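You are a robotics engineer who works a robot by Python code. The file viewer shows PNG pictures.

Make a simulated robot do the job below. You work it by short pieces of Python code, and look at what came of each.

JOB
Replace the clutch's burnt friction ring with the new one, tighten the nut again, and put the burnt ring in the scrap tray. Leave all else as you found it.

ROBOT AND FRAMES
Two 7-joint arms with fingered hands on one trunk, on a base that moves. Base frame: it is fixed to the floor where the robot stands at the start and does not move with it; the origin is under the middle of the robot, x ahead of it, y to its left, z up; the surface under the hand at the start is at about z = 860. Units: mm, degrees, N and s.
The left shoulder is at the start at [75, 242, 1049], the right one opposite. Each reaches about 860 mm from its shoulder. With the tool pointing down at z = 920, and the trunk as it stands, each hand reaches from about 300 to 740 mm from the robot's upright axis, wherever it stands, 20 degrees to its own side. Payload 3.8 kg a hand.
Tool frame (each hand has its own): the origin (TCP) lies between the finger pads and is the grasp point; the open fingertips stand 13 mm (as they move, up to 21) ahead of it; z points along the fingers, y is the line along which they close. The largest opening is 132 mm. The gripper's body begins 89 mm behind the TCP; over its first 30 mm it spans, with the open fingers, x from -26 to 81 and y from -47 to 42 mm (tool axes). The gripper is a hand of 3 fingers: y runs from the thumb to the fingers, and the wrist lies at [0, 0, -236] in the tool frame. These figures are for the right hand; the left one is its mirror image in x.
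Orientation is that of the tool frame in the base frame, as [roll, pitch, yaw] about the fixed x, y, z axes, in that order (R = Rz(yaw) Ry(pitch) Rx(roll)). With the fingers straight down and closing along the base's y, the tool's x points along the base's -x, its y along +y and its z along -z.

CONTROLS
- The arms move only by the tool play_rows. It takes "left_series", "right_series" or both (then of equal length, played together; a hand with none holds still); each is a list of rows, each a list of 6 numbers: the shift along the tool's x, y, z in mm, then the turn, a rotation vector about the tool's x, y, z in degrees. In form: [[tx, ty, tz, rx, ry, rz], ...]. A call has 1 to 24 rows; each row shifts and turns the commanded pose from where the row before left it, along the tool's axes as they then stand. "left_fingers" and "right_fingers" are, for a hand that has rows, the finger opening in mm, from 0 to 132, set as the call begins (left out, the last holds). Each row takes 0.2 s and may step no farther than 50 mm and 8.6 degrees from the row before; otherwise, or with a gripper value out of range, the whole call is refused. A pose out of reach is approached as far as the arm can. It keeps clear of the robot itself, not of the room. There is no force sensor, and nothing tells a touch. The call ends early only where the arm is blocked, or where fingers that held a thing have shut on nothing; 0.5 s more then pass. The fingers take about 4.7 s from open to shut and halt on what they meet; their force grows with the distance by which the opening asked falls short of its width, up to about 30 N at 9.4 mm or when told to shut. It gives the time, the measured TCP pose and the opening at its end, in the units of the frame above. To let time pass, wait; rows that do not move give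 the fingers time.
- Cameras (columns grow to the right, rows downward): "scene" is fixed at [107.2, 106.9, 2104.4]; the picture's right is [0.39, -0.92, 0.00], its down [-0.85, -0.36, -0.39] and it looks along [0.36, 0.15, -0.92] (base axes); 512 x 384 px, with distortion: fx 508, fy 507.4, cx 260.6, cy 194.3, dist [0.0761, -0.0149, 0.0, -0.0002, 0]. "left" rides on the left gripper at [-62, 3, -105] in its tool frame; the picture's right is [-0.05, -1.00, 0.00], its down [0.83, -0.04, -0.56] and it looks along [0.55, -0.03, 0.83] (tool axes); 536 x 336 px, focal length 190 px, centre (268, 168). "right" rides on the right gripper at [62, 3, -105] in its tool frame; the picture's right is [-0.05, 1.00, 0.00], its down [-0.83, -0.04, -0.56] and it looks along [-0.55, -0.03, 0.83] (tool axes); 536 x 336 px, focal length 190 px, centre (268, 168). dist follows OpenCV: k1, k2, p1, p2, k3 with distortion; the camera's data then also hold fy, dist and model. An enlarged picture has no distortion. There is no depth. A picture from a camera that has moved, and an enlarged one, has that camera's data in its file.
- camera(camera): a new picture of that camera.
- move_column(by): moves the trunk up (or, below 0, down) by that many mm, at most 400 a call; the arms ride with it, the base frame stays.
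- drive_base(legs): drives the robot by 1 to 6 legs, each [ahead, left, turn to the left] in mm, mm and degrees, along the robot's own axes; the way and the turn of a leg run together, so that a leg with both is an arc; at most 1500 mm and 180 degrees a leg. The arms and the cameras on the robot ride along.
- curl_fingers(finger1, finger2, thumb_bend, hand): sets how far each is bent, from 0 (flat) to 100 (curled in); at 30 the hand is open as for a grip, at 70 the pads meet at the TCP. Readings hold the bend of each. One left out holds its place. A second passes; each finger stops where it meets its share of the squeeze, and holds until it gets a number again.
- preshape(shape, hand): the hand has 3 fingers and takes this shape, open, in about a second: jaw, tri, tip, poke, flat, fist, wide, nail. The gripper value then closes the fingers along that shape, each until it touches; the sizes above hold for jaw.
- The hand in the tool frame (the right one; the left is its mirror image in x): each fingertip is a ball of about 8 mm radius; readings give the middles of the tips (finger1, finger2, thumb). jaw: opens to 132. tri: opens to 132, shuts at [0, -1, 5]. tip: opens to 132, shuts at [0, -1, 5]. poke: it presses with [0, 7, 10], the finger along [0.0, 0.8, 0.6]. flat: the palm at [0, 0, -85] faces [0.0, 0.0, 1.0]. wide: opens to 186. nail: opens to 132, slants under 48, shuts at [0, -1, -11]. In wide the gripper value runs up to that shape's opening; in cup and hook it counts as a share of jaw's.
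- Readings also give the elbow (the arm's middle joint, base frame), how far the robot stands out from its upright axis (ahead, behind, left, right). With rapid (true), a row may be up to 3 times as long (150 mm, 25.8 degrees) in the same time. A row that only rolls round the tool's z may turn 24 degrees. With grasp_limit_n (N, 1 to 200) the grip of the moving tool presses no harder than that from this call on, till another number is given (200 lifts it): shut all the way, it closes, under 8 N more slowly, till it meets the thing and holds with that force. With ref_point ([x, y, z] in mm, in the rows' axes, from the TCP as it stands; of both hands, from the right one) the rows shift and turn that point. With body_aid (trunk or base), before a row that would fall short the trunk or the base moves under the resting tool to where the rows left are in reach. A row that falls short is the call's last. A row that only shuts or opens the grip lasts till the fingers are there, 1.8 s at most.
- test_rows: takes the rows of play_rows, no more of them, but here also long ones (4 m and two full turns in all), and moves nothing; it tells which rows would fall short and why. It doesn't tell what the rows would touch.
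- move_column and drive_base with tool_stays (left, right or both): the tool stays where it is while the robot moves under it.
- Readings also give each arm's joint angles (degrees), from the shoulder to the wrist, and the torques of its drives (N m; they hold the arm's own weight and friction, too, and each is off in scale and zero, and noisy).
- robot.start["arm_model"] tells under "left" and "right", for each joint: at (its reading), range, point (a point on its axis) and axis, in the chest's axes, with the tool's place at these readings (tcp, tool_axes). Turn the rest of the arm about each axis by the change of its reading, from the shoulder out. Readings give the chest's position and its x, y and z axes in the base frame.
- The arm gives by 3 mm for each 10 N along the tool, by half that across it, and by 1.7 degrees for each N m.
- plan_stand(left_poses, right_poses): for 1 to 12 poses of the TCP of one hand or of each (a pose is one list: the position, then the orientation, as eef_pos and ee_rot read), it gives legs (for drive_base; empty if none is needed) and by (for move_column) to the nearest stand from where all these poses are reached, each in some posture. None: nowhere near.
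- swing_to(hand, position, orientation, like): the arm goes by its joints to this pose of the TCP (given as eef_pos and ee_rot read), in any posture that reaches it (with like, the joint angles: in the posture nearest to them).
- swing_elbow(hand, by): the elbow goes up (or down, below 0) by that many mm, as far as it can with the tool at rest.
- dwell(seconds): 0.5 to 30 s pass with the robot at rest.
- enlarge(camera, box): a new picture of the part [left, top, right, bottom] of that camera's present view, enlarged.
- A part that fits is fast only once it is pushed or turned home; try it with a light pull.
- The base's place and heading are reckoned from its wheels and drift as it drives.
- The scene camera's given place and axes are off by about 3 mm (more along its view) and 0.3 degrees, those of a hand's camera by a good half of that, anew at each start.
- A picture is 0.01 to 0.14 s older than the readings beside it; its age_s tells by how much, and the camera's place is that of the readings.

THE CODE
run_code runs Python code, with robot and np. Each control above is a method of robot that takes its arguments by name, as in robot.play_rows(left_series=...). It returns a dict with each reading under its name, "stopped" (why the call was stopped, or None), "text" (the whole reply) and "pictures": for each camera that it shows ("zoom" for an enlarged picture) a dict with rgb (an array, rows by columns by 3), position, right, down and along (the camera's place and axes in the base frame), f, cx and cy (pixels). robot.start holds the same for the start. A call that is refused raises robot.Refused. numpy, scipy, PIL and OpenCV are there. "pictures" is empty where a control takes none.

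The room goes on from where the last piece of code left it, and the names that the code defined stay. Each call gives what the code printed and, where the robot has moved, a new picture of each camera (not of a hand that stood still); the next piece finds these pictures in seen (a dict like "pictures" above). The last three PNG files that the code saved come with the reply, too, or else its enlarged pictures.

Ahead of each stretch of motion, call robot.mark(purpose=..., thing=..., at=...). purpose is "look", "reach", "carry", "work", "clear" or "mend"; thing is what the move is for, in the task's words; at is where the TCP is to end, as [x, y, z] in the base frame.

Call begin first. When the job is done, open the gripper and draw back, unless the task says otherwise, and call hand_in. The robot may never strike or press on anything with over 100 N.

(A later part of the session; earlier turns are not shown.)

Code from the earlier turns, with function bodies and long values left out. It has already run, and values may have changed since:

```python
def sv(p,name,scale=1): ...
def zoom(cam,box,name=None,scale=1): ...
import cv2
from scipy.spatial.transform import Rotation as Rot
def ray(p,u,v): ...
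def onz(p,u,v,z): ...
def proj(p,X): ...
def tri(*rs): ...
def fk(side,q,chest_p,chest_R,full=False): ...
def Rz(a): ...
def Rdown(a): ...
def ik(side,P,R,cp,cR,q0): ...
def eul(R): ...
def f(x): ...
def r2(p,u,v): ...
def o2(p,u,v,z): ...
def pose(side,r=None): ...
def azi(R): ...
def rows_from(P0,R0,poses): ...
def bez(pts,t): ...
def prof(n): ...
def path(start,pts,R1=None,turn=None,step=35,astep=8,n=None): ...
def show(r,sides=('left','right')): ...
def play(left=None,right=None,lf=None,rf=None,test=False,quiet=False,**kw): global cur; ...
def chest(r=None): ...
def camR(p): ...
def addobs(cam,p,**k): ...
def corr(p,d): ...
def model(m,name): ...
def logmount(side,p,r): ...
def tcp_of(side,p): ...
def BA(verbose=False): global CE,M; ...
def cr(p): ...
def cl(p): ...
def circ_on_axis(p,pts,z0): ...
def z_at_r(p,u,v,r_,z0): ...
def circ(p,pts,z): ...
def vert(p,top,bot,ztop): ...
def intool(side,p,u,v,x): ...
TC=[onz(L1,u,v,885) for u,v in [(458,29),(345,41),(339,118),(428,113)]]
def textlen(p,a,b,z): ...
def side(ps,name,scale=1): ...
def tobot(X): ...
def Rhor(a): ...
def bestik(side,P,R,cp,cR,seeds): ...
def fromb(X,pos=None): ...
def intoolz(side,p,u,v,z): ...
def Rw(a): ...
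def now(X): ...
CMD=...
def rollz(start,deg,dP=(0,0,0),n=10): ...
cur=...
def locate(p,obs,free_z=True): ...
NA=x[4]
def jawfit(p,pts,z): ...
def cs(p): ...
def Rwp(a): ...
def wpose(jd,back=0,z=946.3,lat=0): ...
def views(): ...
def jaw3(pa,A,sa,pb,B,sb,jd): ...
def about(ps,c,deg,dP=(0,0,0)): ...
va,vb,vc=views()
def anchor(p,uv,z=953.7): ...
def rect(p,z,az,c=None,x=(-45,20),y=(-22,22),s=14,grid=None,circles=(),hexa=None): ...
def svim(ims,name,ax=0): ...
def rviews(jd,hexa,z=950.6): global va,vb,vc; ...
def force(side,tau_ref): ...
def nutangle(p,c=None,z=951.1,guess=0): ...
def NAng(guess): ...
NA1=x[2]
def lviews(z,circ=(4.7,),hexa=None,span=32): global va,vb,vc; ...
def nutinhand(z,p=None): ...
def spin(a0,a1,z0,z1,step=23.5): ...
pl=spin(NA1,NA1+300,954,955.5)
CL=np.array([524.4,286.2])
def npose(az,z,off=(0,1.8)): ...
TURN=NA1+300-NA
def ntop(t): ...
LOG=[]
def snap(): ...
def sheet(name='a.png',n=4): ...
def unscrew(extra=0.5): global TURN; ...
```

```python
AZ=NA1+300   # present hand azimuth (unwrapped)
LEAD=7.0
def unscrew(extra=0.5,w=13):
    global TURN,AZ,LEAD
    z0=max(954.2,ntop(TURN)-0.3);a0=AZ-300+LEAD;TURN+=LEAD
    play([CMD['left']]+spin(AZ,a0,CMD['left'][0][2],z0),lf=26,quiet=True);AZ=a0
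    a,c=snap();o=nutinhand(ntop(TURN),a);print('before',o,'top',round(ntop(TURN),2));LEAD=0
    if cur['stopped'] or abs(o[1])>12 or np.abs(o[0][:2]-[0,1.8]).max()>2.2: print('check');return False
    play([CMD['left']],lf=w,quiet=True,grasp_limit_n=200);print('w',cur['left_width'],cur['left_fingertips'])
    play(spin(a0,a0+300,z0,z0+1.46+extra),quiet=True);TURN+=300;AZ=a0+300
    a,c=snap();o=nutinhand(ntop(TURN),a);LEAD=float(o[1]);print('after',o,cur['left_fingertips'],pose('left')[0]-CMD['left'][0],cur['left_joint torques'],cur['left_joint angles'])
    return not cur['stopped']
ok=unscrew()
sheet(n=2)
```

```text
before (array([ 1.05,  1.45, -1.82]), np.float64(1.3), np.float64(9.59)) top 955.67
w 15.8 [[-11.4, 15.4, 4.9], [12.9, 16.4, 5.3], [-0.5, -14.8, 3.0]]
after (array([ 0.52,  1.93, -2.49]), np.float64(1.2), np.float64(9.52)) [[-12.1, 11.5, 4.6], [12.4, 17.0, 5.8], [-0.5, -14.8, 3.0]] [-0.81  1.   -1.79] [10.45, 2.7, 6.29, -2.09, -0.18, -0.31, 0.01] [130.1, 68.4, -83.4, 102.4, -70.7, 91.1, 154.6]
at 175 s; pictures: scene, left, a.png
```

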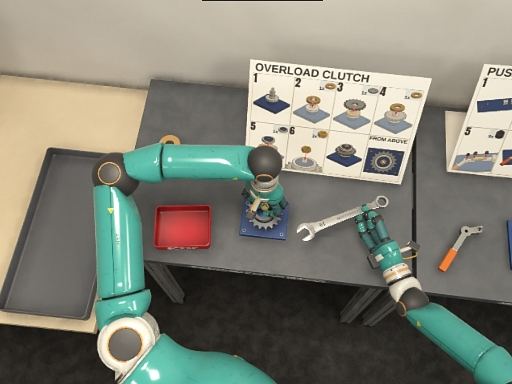

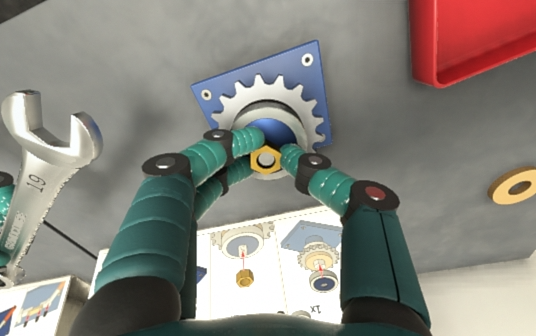

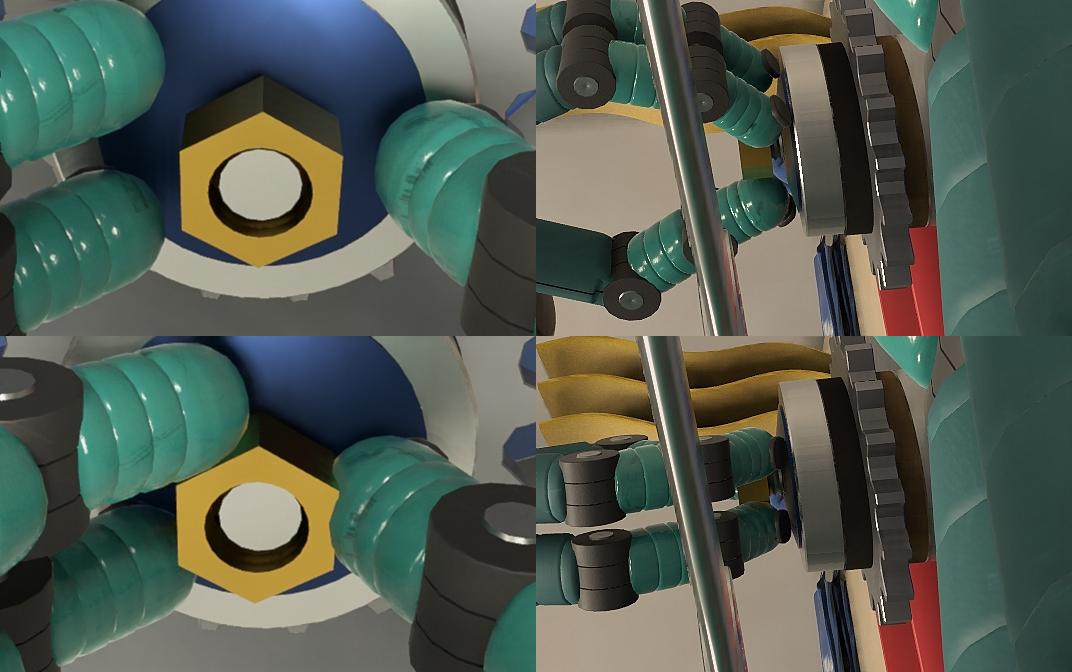

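```python
def sideview(c,z=(915,980),w=32,s=10):
    p=cr(c);d=np.r_[CL-p['position'][:2],0];d/=np.linalg.norm(d);e=np.array([d[1],-d[0],0])
    X,Z=np.meshgrid(-w+(np.arange(2*w*s)+.5)/s,z[1]-(np.arange((z[1]-z[0])*s)+.5)/s)
    Pw=np.r_[CL,0]+X.ravel()[:,None]*e+Z.ravel()[:,None]*np.array([0,0,1.])
    uv=(proj(p,Pw)-.5).astype(np.float32)
    return cv2.remap(c['rgb'].astype(np.uint8),uv[:,0].reshape(X.shape),uv[:,1].reshape(X.shape),cv2.INTER_CUBIC)
def ticks(im,z=(915,980),s=10):
    im=im.copy()
    for zz in range(int(np.ceil(z[0]/5))*5,z[1],5):
        y=int((z[1]-zz)*s);cv2.line(im,(0,y),(25,y),(255,255,0),1);cv2.putText(im,str(zz),(28,y+4),0,.4,(255,255,0));cv2.line(im,(im.shape[1]//2-6,y),(im.shape[1]//2+6,y),(255,0,0),1)
    return im
def studdepth(a,ztop):
    p=cl(a);xx=nutangle(p,c=CL,z=ztop);c=CL+xx[:2]
    im=rect(p,ztop,AZ,c,x=(-8,8),y=(-8,8),s=14).astype(float)
    m=(im.min(2)>140)&(np.abs(im[...,0]-im[...,2])<30)
    xs=np.where(m[100:124].any(0))[0];far=(xs.max()+1)/14-8
    o=p['position'];k=np.linalg.norm(c+4.7*Rz(AZ)[:2,0]-o[:2])/(o[2]-953.7)
    return round((4.7-far)/k,2)
print([studdepth(LOG[-2][0],955.7),studdepth(LOG[-1][0],ntop(TURN))],ntop(TURN)-953.7)
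ok=unscrew(extra=1.5)
print(studdepth(LOG[-1][0],ntop(TURN)),ntop(TURN)-953.7)
sheet(n=2);svim([ticks(sideview(LOG[-2][1])),ticks(sideview(LOG[-1][1]))],'b.png',1)
```

```text
[np.float64(0.54), np.float64(2.65)] 3.4261322970369292
before (array([-0.02,  1.78, -2.99]), np.float64(9.1), np.float64(9.44)) top 957.13
w 16.1 [[-12.7, 15.5, 5.0], [11.8, 14.2, 5.1], [-0.7, -15.0, 2.4]]
after (array([ 0.47,  1.63, -1.15]), np.float64(9.9), np.float64(9.61)) [[-11.5, 12.8, 5.6], [11.8, 15.0, 4.9], [-0.4, -15.6, 3.7]] [ 0.13  0.3  -1.89] [9.78, 3.99, 6.17, -1.54, 0.06, -0.04, -0.04] [130.6, 68.3, -83.8, 102.0, -70.5, 91.0, 155.4]
11.26 4.890298963703685
at 184 s; pictures: scene, left, a.png, b.png
```

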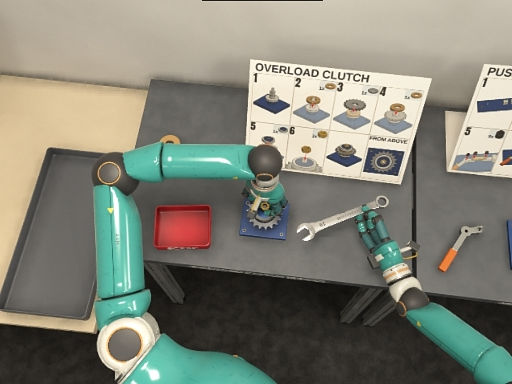

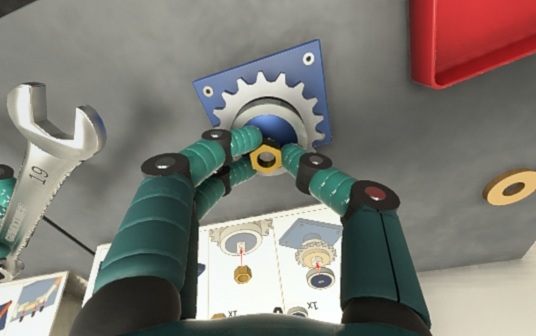

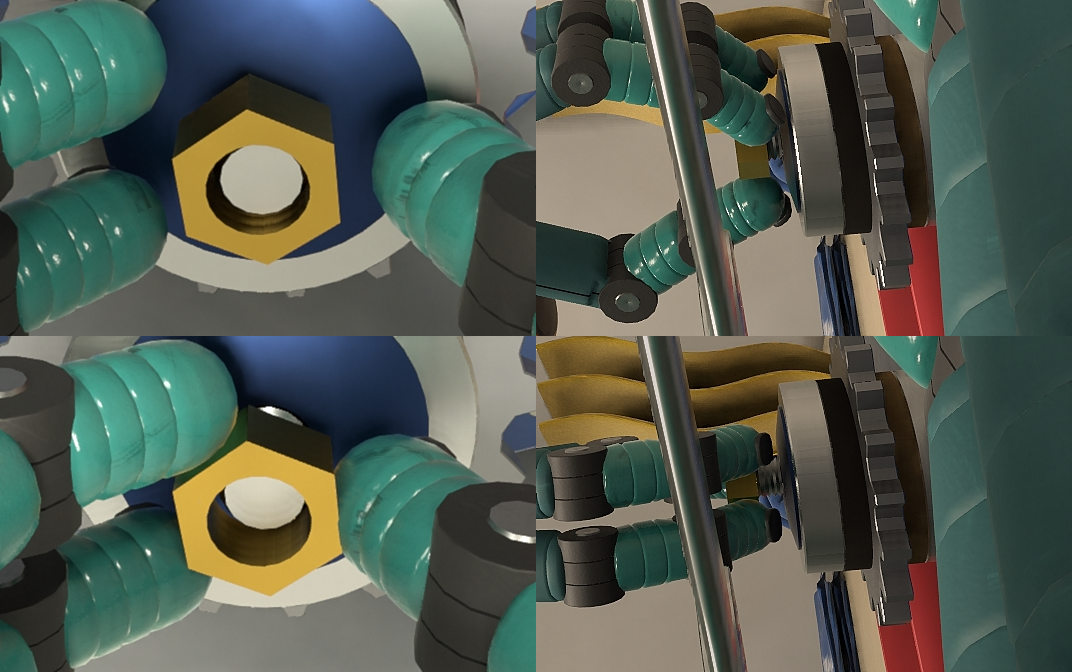

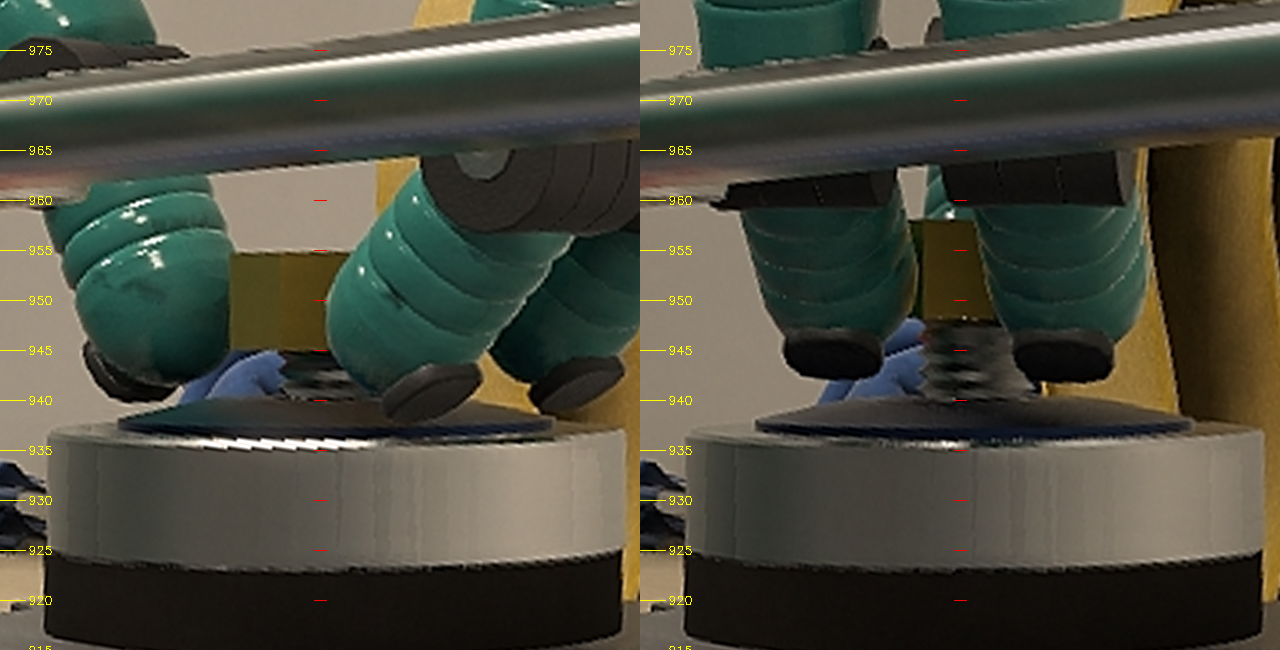

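```python
NUTFREE=CMD['left'];AZN=AZ
NP=np.array([570,415,875.0])
robot.mark(purpose='carry',thing='nut',at=NP.tolist())
P,R=CMD['left']
pl=[(P+[0,0,z],R) for z in (3,9,16)]
pl+=path(pl[-1],[P+[5,25,30],NP+[-5,-15,115],NP+[0,0,50],NP],step=28)
play(pl)
a1=zoom('left',[168,75,368,200])
if not cur['stopped']:
    robot.mark(purpose='clear',thing='nut',at=(NP+[0,0,30]).tolist())
    play([CMD['left']],lf=28,quiet=True)
a2=zoom('left',[168,75,368,200]);side([a1,a2],'a.png')
c=zoom('right',[258,205,348,268]);svim([ticks(sideview(c))],'b.png')
s5=zoom('scene',[236,183,296,228],'c.png',2)
```

```text
t 187.1 stopped None
left [570.8 414.4 873.9] az -2.2 err [ 0.8 -0.6 -1.1] [0.01 0.2  0.09] w 14.2 bend [67.0, 66.0, 65.0] tips [[-11.5, 12.8, 5.6], [11.8, 15.0, 4.9], [0.3, -16.2, 3.0]]
   q [118.7, 80.3, -87.8, 98.0, -77.5, 83.3, 135.9] tau [9.21, 5.63, 6.41, -0.97, 0.08, -0.01, -0.05] elbow [353.1, 619.6, 1140.5]
at 188 s; pictures: scene, left, a.png, b.png, c.png
```

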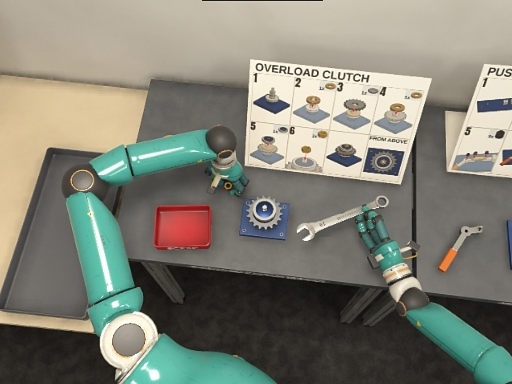

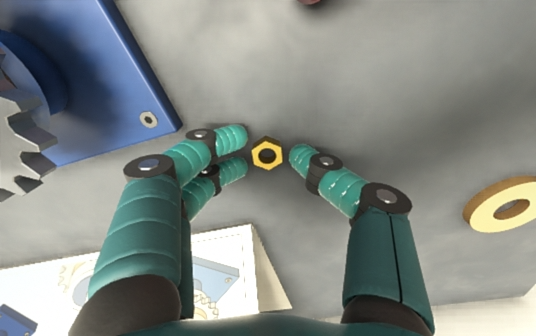

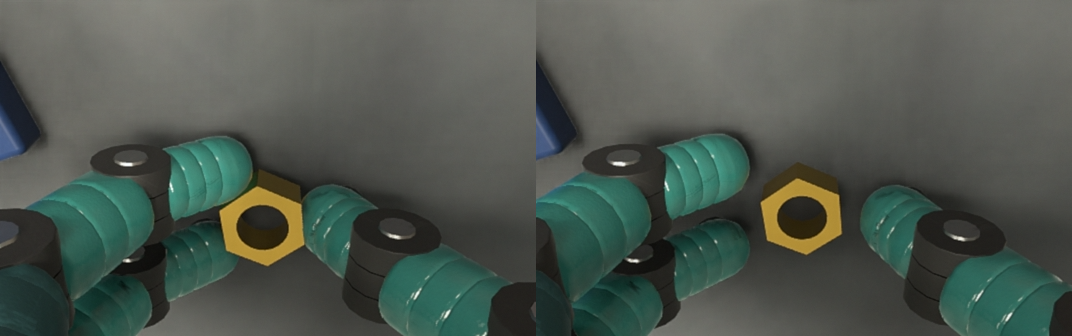

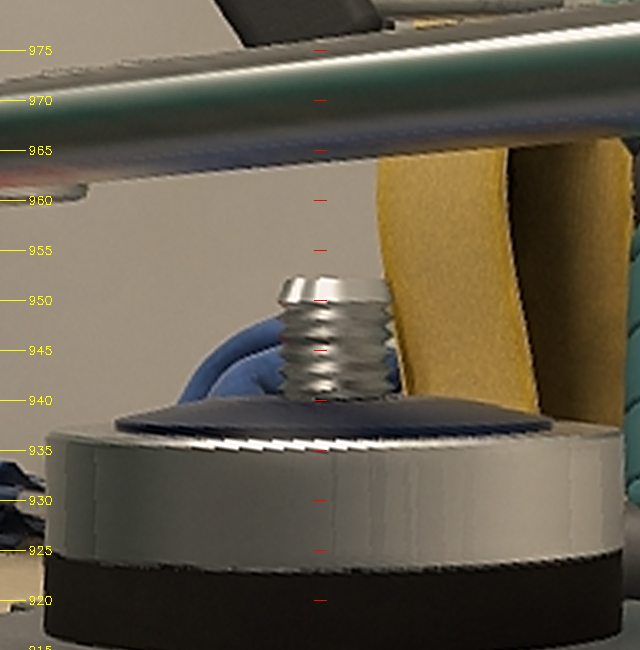

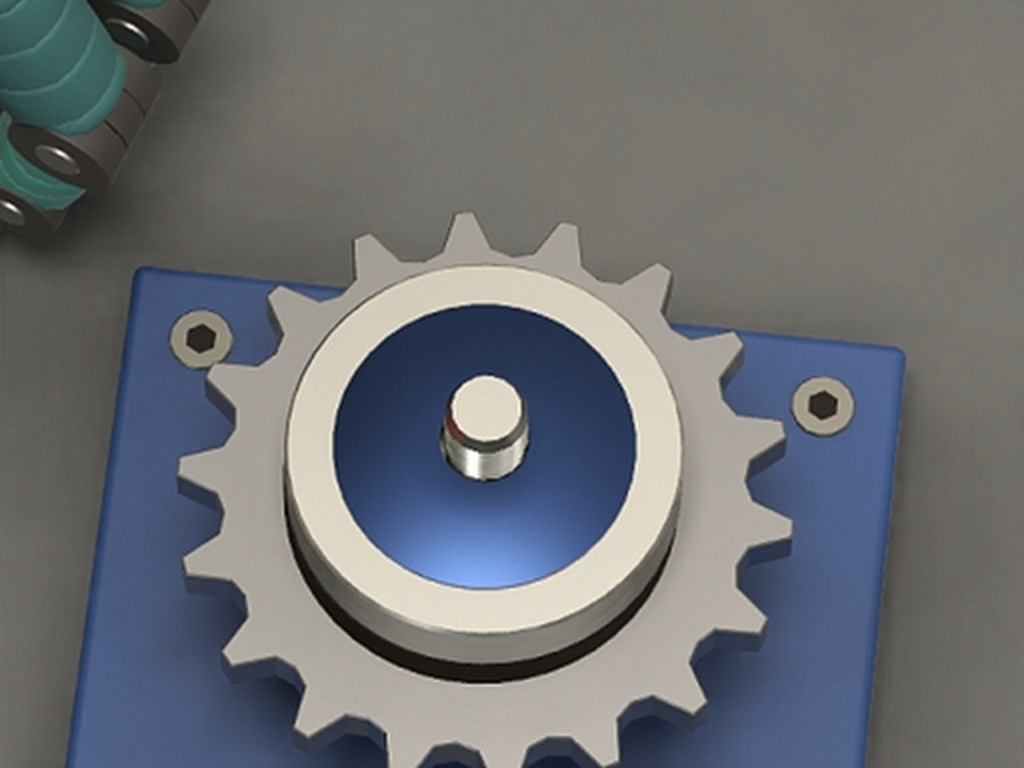

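```python
NUTPOS=nutangle(cl(a2),c=NP,z=871.7,guess=AZN);NUTOFF=nutinhand(871.7,a2);print(NUTPOS,NUTOFF)
PAZ=345.
def dpose(z,off=(0,0.4),az=None): return npose(PAZ if az is None else az,z,off)
robot.mark(purpose='reach',thing='pressure plate',at=dpose(941)[0].tolist())
P,R=CMD['left'];G,RG_=dpose(966)
play(path(CMD['left'],[P+[0,0,70],P+[-5,-15,135],G+[3,15,45],G],RG_,step=28),lf=72)
def lviews(z,circ=(4.7,),span=40,off=(0,0)):
    global va,vc
    va=zoom('left',[158,65,378,203],'a.png',2);vc=zoom('right',[248,200,348,263]);svim([ticks(sideview(vc,w=45))],'c.png')
    P,R=tcp_of('left',va);print('tcp cam',P,'err',P-CMD['left'][0])
    svim([rect(cl(va),z,azi(R),c=P+R@np.r_[off,0],x=(-span,span),y=(-span,span),s=10,circles=circ,grid=[0])],'b.png')
lviews(938.6,(28.5,))
```

```text
[  1.06  -2.1  366.62   9.49] (array([0.2 , 1.1 , 3.22]), np.float64(8.9), np.float64(9.49))
t 190.8 stopped None
left [523.8 287.2 963.8] az -15.0 err [-0.7   0.61 -2.2 ] [ 0.32  0.02 -0.  ] w 71.1 bend [48.0, 49.0, 48.0] tips [[-11.7, 44.2, 5.5], [11.7, 43.3, 5.4], [-0.3, -44.4, 4.0]]
   q [130.1, 67.8, -81.8, 101.5, -70.6, 92.8, 143.1] tau [9.89, 3.99, 6.48, -1.52, 0.08, 0.01, -0.13] elbow [383.9, 549.8, 1177.0]
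tcp cam [525.78 284.92 963.58] err [ 1.27 -1.67 -2.42]
at 191 s; pictures: scene, left, a.png, c.png, b.png
```

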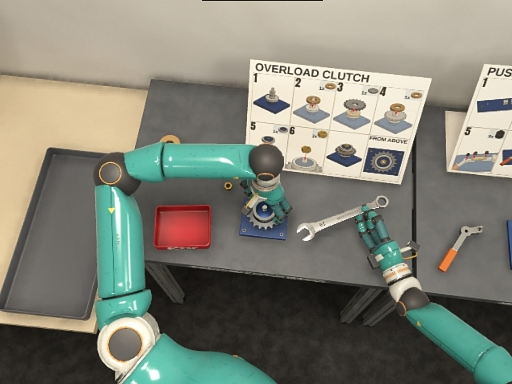

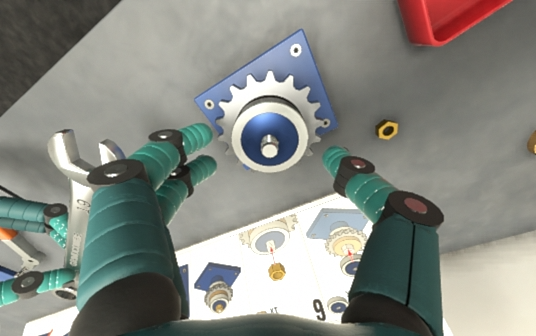

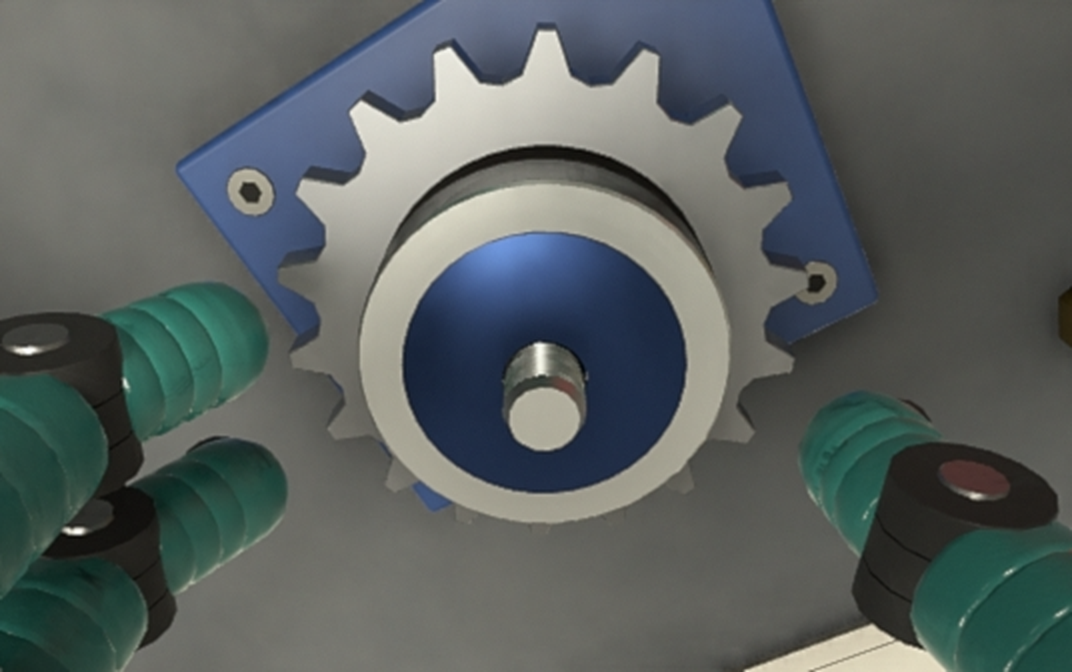

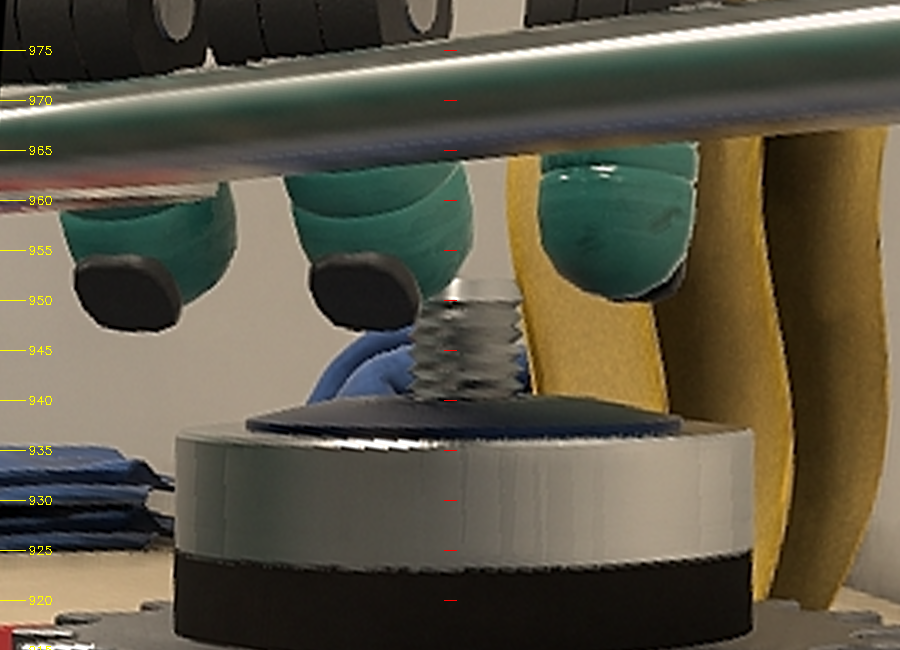

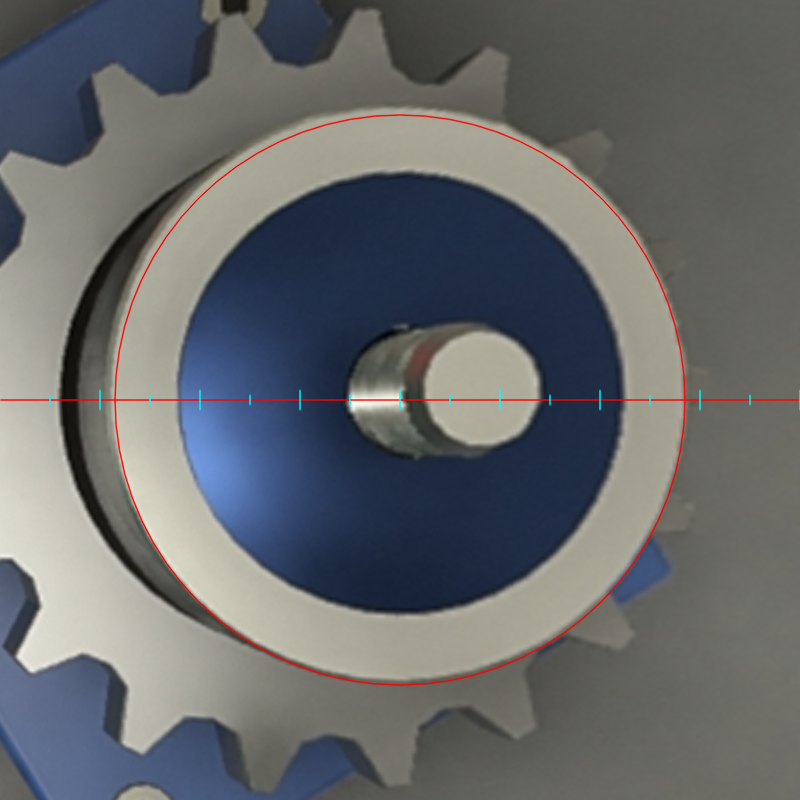

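```python
G,RG_=dpose(941.2,(-0.2+0.4,1.3));PLG=(G,RG_)
play(path(CMD['left'],[G],n=4),lf=66,quiet=True)
play([CMD['left']],lf=49)
p1=zoom('left',[158,65,378,203]);c1=zoom('right',[248,200,348,263])
PP=np.array([560,510,875.5])
robot.mark(purpose='carry',thing='pressure plate',at=PP.tolist())
if not cur['stopped']:
    play([(G+[0,0,z],RG_) for z in (2,6,12,19,26,33)])
p2=zoom('left',[158,65,378,203]);c2=zoom('right',[248,200,348,263])
side([p1,p2],'a.png');svim([ticks(sideview(c1,w=45)),ticks(sideview(c2,w=45))],'b.png',1)
```

```text
t 193.2 stopped None
left [525.7 288.5 939.6] az -15.0 err [ 1.16  0.99 -1.6 ] [ 0.22  0.04 -0.  ] w 50.8 bend [54.0, 55.0, 55.0] tips [[-12.9, 34.2, 5.8], [12.2, 33.0, 5.0], [-0.2, -34.6, 3.8]]
   q [128.6, 68.0, -84.1, 103.0, -72.2, 89.4, 143.2] tau [10.57, 3.05, 6.49, -1.56, 0.18, 0.04, -0.06] elbow [391.6, 553.1, 1170.5]
t 194.8 stopped None
left [526.6 285.9 972.7] az -15.1 err [ 2.06 -1.61 -1.5 ] [ 0.19 -0.05 -0.1 ] w 50.9 bend [54.0, 54.0, 55.0] tips [[-12.9, 34.2, 5.8], [12.0, 34.2, 5.1], [-0.2, -34.6, 3.8]]
   q [131.3, 67.7, -82.4, 100.6, -69.8, 93.2, 142.4] tau [10.54, 4.8, 6.95, -1.96, 0.06, 0.1, -0.1] elbow [388.7, 550.1, 1181.4]
at 195 s; pictures: scene, left, a.png, b.png
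```

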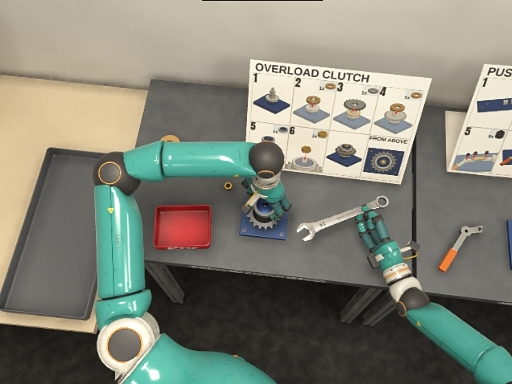

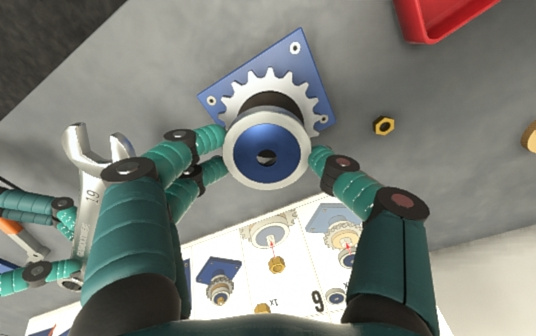

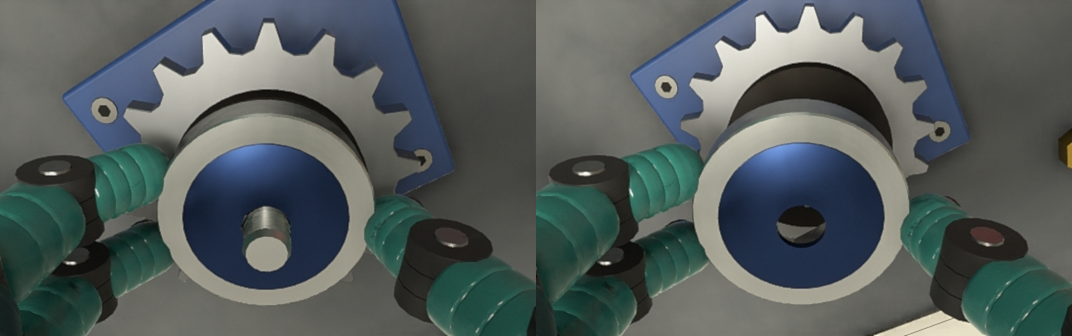

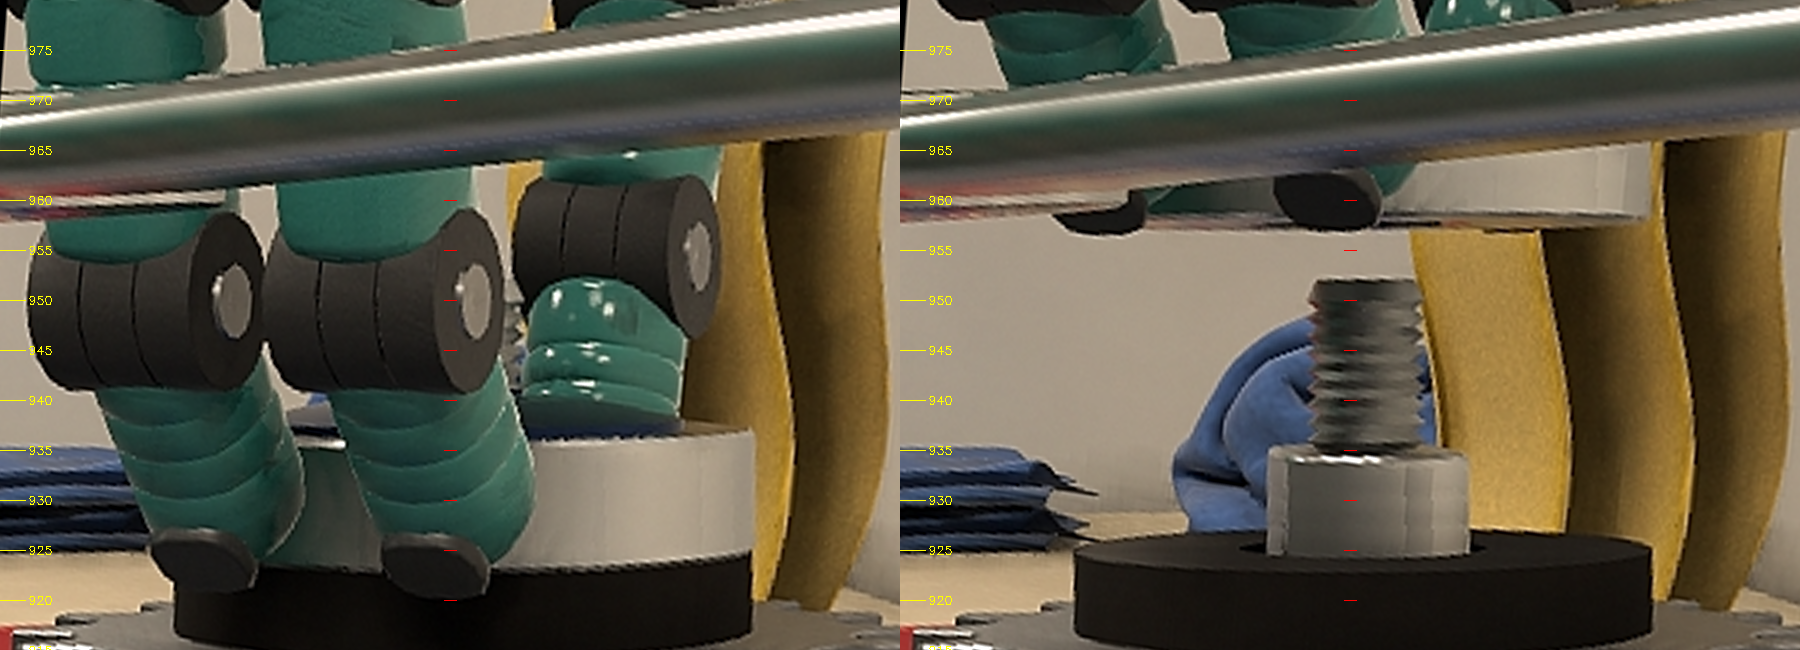

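```python
PLUP=CMD['left'];PP[2]=875.3
P,R=CMD['left']
pl=path(CMD['left'],[P+[10,70,12],PP+[-5,-30,100],PP+[0,0,45],PP+[0,0,8]],step=28)+[(PP+[0,0,3],R),(PP,R)]
play(pl)
p3=zoom('left',[158,65,378,203]);s6=zoom('scene',[236,183,296,228],'b.png',2)
robot.mark(purpose='clear',thing='pressure plate',at=(PP+[0,0,40]).tolist())
play([CMD['left']],lf=68,quiet=True)
p4=zoom('left',[158,65,378,203]);side([p3,p4],'a.png')
h14=zoom('right',[168,20,368,300]);g=zoom('scene',[290,170,410,260]);svim([h14['rgb'].astype(np.uint8),g['rgb'][:336].astype(np.uint8)],'c.png',1)
```

```text
t 197.8 stopped None
left [560.5 510.2 874.3] az -15.0 err [ 0.5  0.2 -1. ] [ 0.22  0.04 -0.  ] w 50.9 bend [54.0, 54.0, 55.0] tips [[-12.9, 34.2, 5.8], [12.0, 34.2, 5.1], [-0.2, -34.6, 3.8]]
   q [115.4, 91.7, -87.2, 97.4, -77.3, 83.5, 110.9] tau [7.38, 5.64, 6.28, -1.39, -0.01, -0.05, -0.11] elbow [303.6, 660.9, 1138.5]
at 199 s; pictures: scene, left, b.png, a.png, c.png
```

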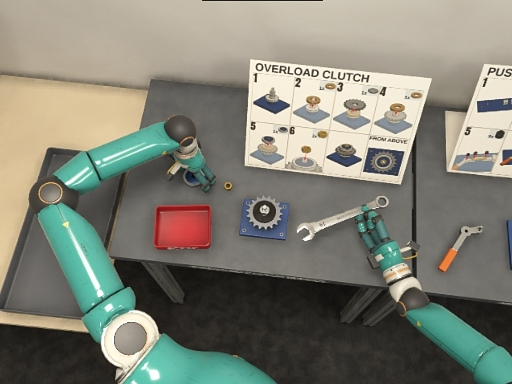

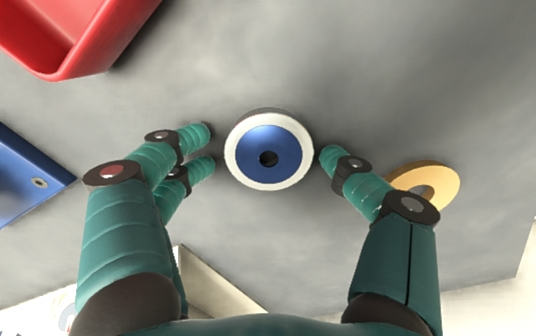

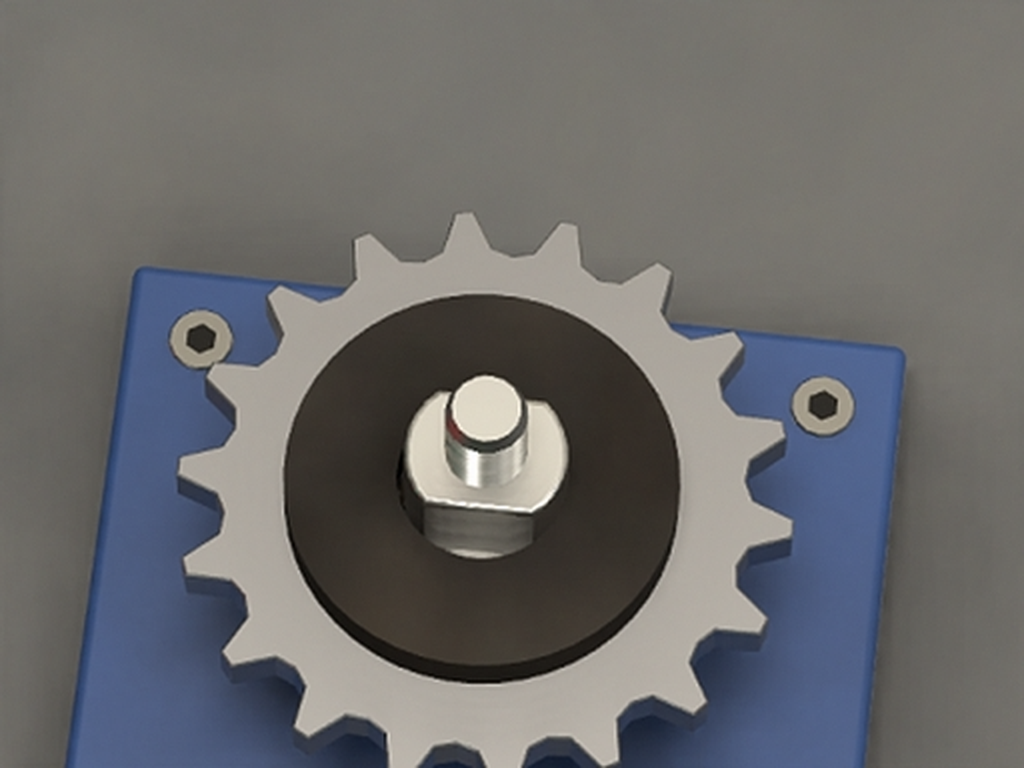

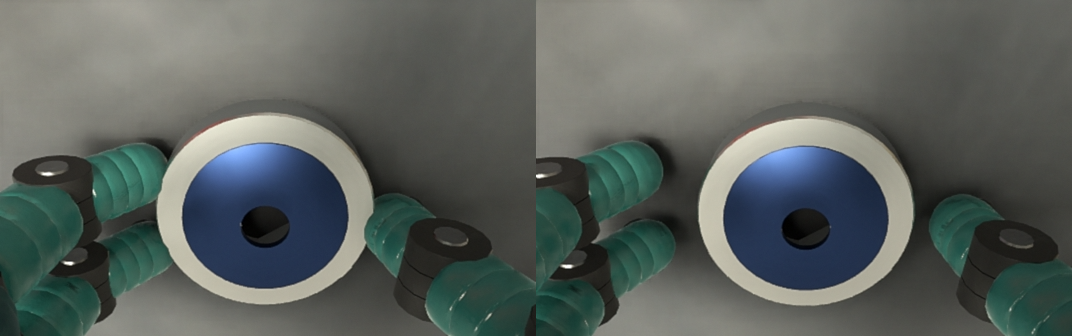

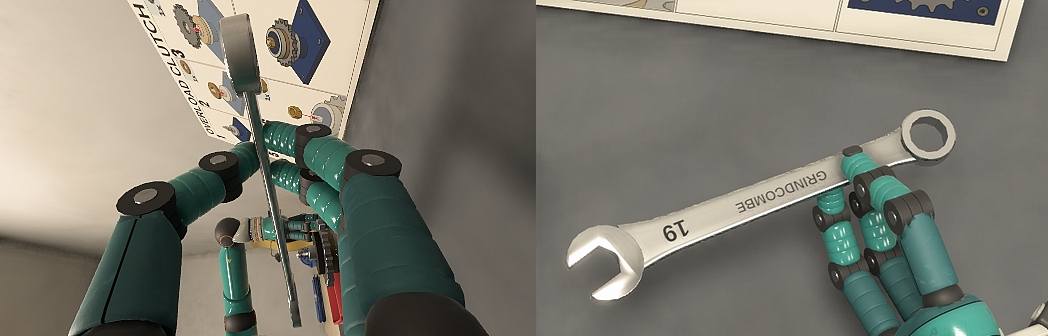

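```python
G,RG_=dpose(932.2,(0.2,1.3));RGt=RG_@Rot.from_euler('x',-0.9,degrees=True).as_matrix();RINGG=(G,RGt)
robot.mark(purpose='reach',thing='burnt friction ring',at=G.tolist())
P,R=CMD['left']
pl=path(CMD['left'],[P+[0,0,70],P+[-5,-20,130],G+[6,50,65],G+[0,0,45],G+[0,0,14]],RGt,step=30)+[(G+[0,0,5],RGt),(G,RGt)]
play(pl,lf=65)
lviews(926.5,(29,))
```

```text
t 202.6 stopped None
left [524.5 287.  931.2] az -14.8 err [-0.04 -0.51 -1.  ] [-0.08 -0.29  0.2 ] w 64.6 bend [51.0, 51.0, 50.0] tips [[-12.7, 39.4, 4.8], [11.6, 40.2, 5.0], [0.0, -41.5, 3.3]]
   q [126.4, 68.4, -82.6, 103.7, -73.0, 88.5, 143.5] tau [9.07, 4.64, 5.72, -1.17, 0.12, 0.04, -0.11] elbow [389.3, 555.5, 1162.7]
tcp cam [526.2  286.43 931.48] err [ 1.66 -1.08 -0.72]
at 203 s; pictures: scene, left, a.png, c.png, b.png
```

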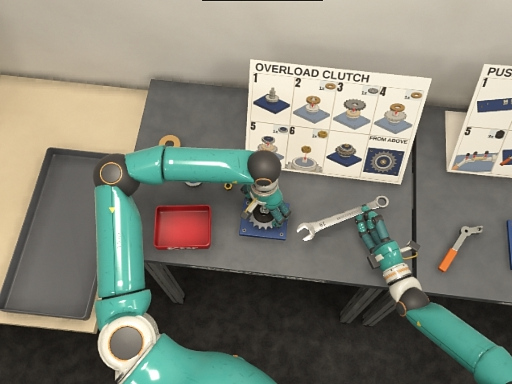

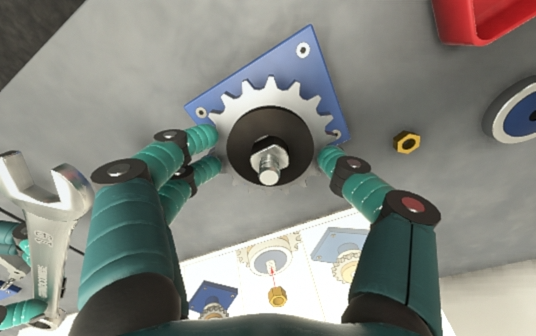

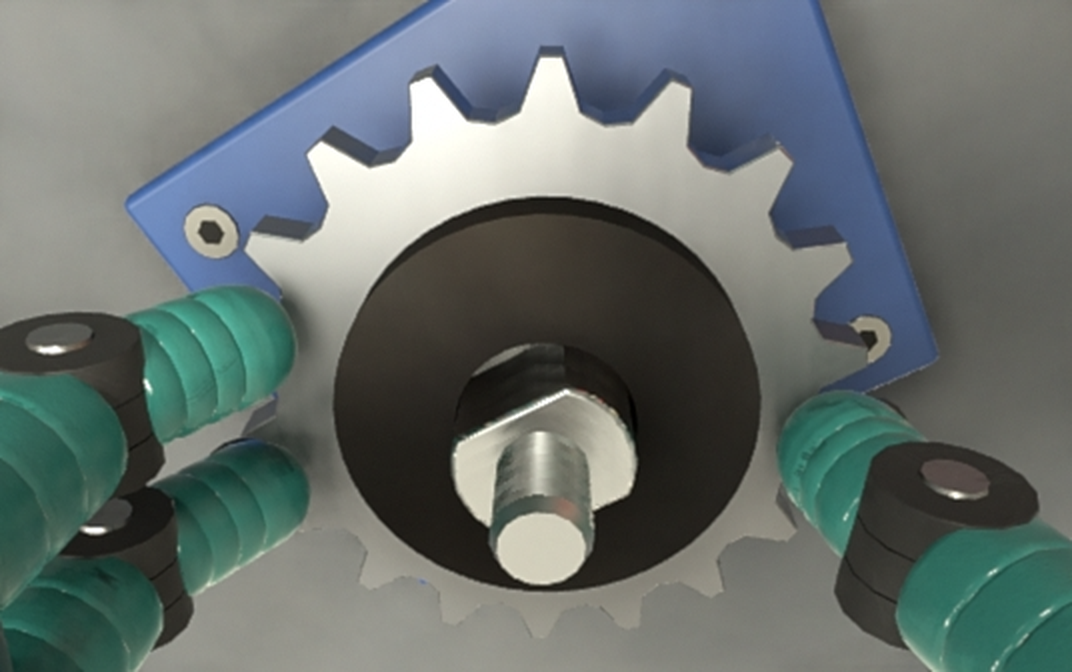

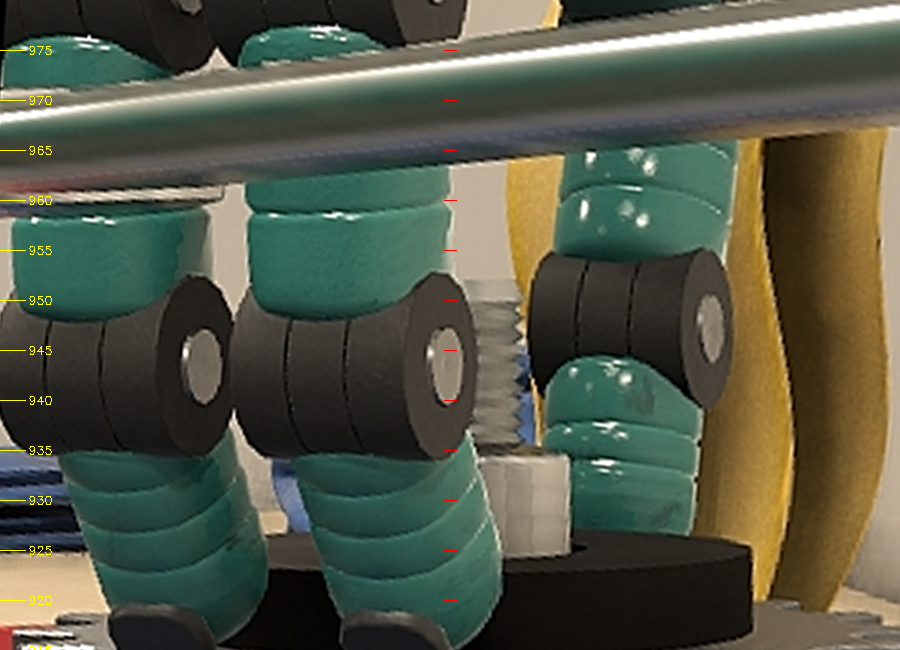

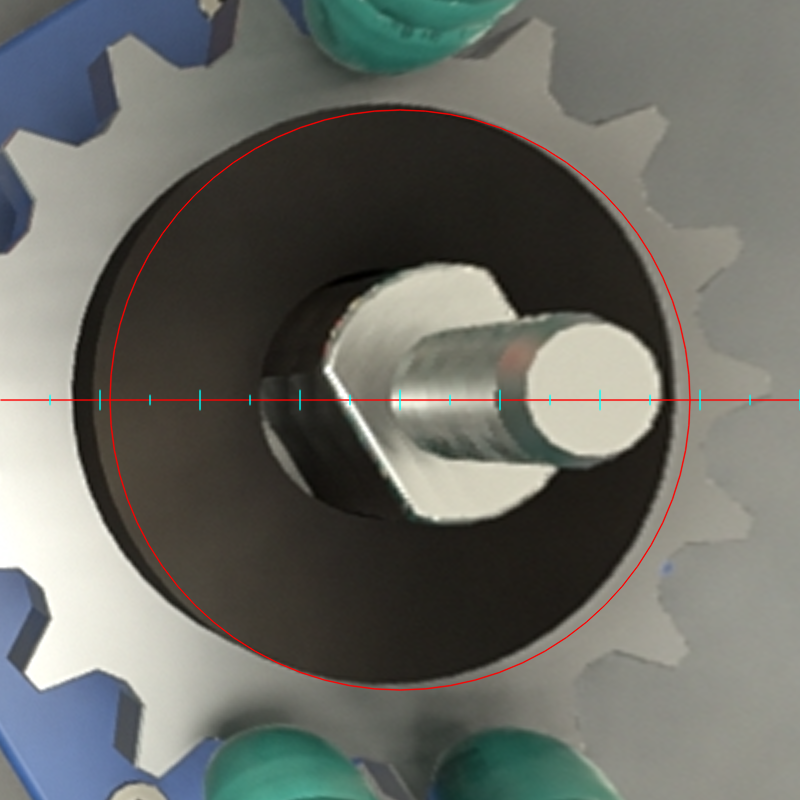

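```python
G=G+RGt@np.array([-1.1,-0.9,0.3]);RINGG=(G,RGt)
play([(G,RGt)]*2,lf=50.5)
p1r=zoom('left',[158,65,378,203]);c1=zoom('right',[248,200,348,263])
TRAYC=np.mean(TC,0)+[-2.4,-0.8,0]
robot.mark(purpose='carry',thing='burnt friction ring',at=[float(TRAYC[0]),float(TRAYC[1]),879])
if not cur['stopped']:
    play([(G+[0,0,z],RGt) for z in (2,6,11,17,24,33,43)])
p2r=zoom('left',[158,65,378,203]);c2=zoom('right',[248,200,348,263])
side([p1r,p2r],'a.png');svim([ticks(sideview(c1,w=45)),ticks(sideview(c2,w=45))],'b.png',1)
```

```text
t 203.4 stopped None
left [524.1 289.7 932. ] az -14.8 err [0.39 1.04 0.11] [-0.05 -0.19  0.2 ] w 53.6 bend [55.0, 55.0, 53.0] tips [[-11.7, 33.1, 5.0], [12.0, 33.7, 5.3], [-0.4, -37.5, 4.3]]
   q [126.3, 68.8, -82.6, 104.0, -73.0, 88.5, 143.3] tau [9.51, 3.16, 5.54, -0.72, 0.18, -0.22, -0.02] elbow [389.2, 556.7, 1162.5]
t 205.2 stopped None
left [523.3 288.8 974.9] az -14.8 err [-0.41  0.14  0.01] [ 0.05 -0.22  0.2 ] w 51.0 bend [55.0, 54.0, 54.0] tips [[-11.3, 33.5, 5.5], [12.0, 34.1, 5.5], [0.0, -34.8, 4.7]]
   q [131.3, 69.0, -82.0, 101.4, -69.2, 92.8, 142.3] tau [10.15, 2.79, 6.21, -1.79, 0.05, 0.06, -0.1] elbow [380.8, 555.2, 1181.9]
at 205 s; pictures: scene, left, a.png, b.png
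```

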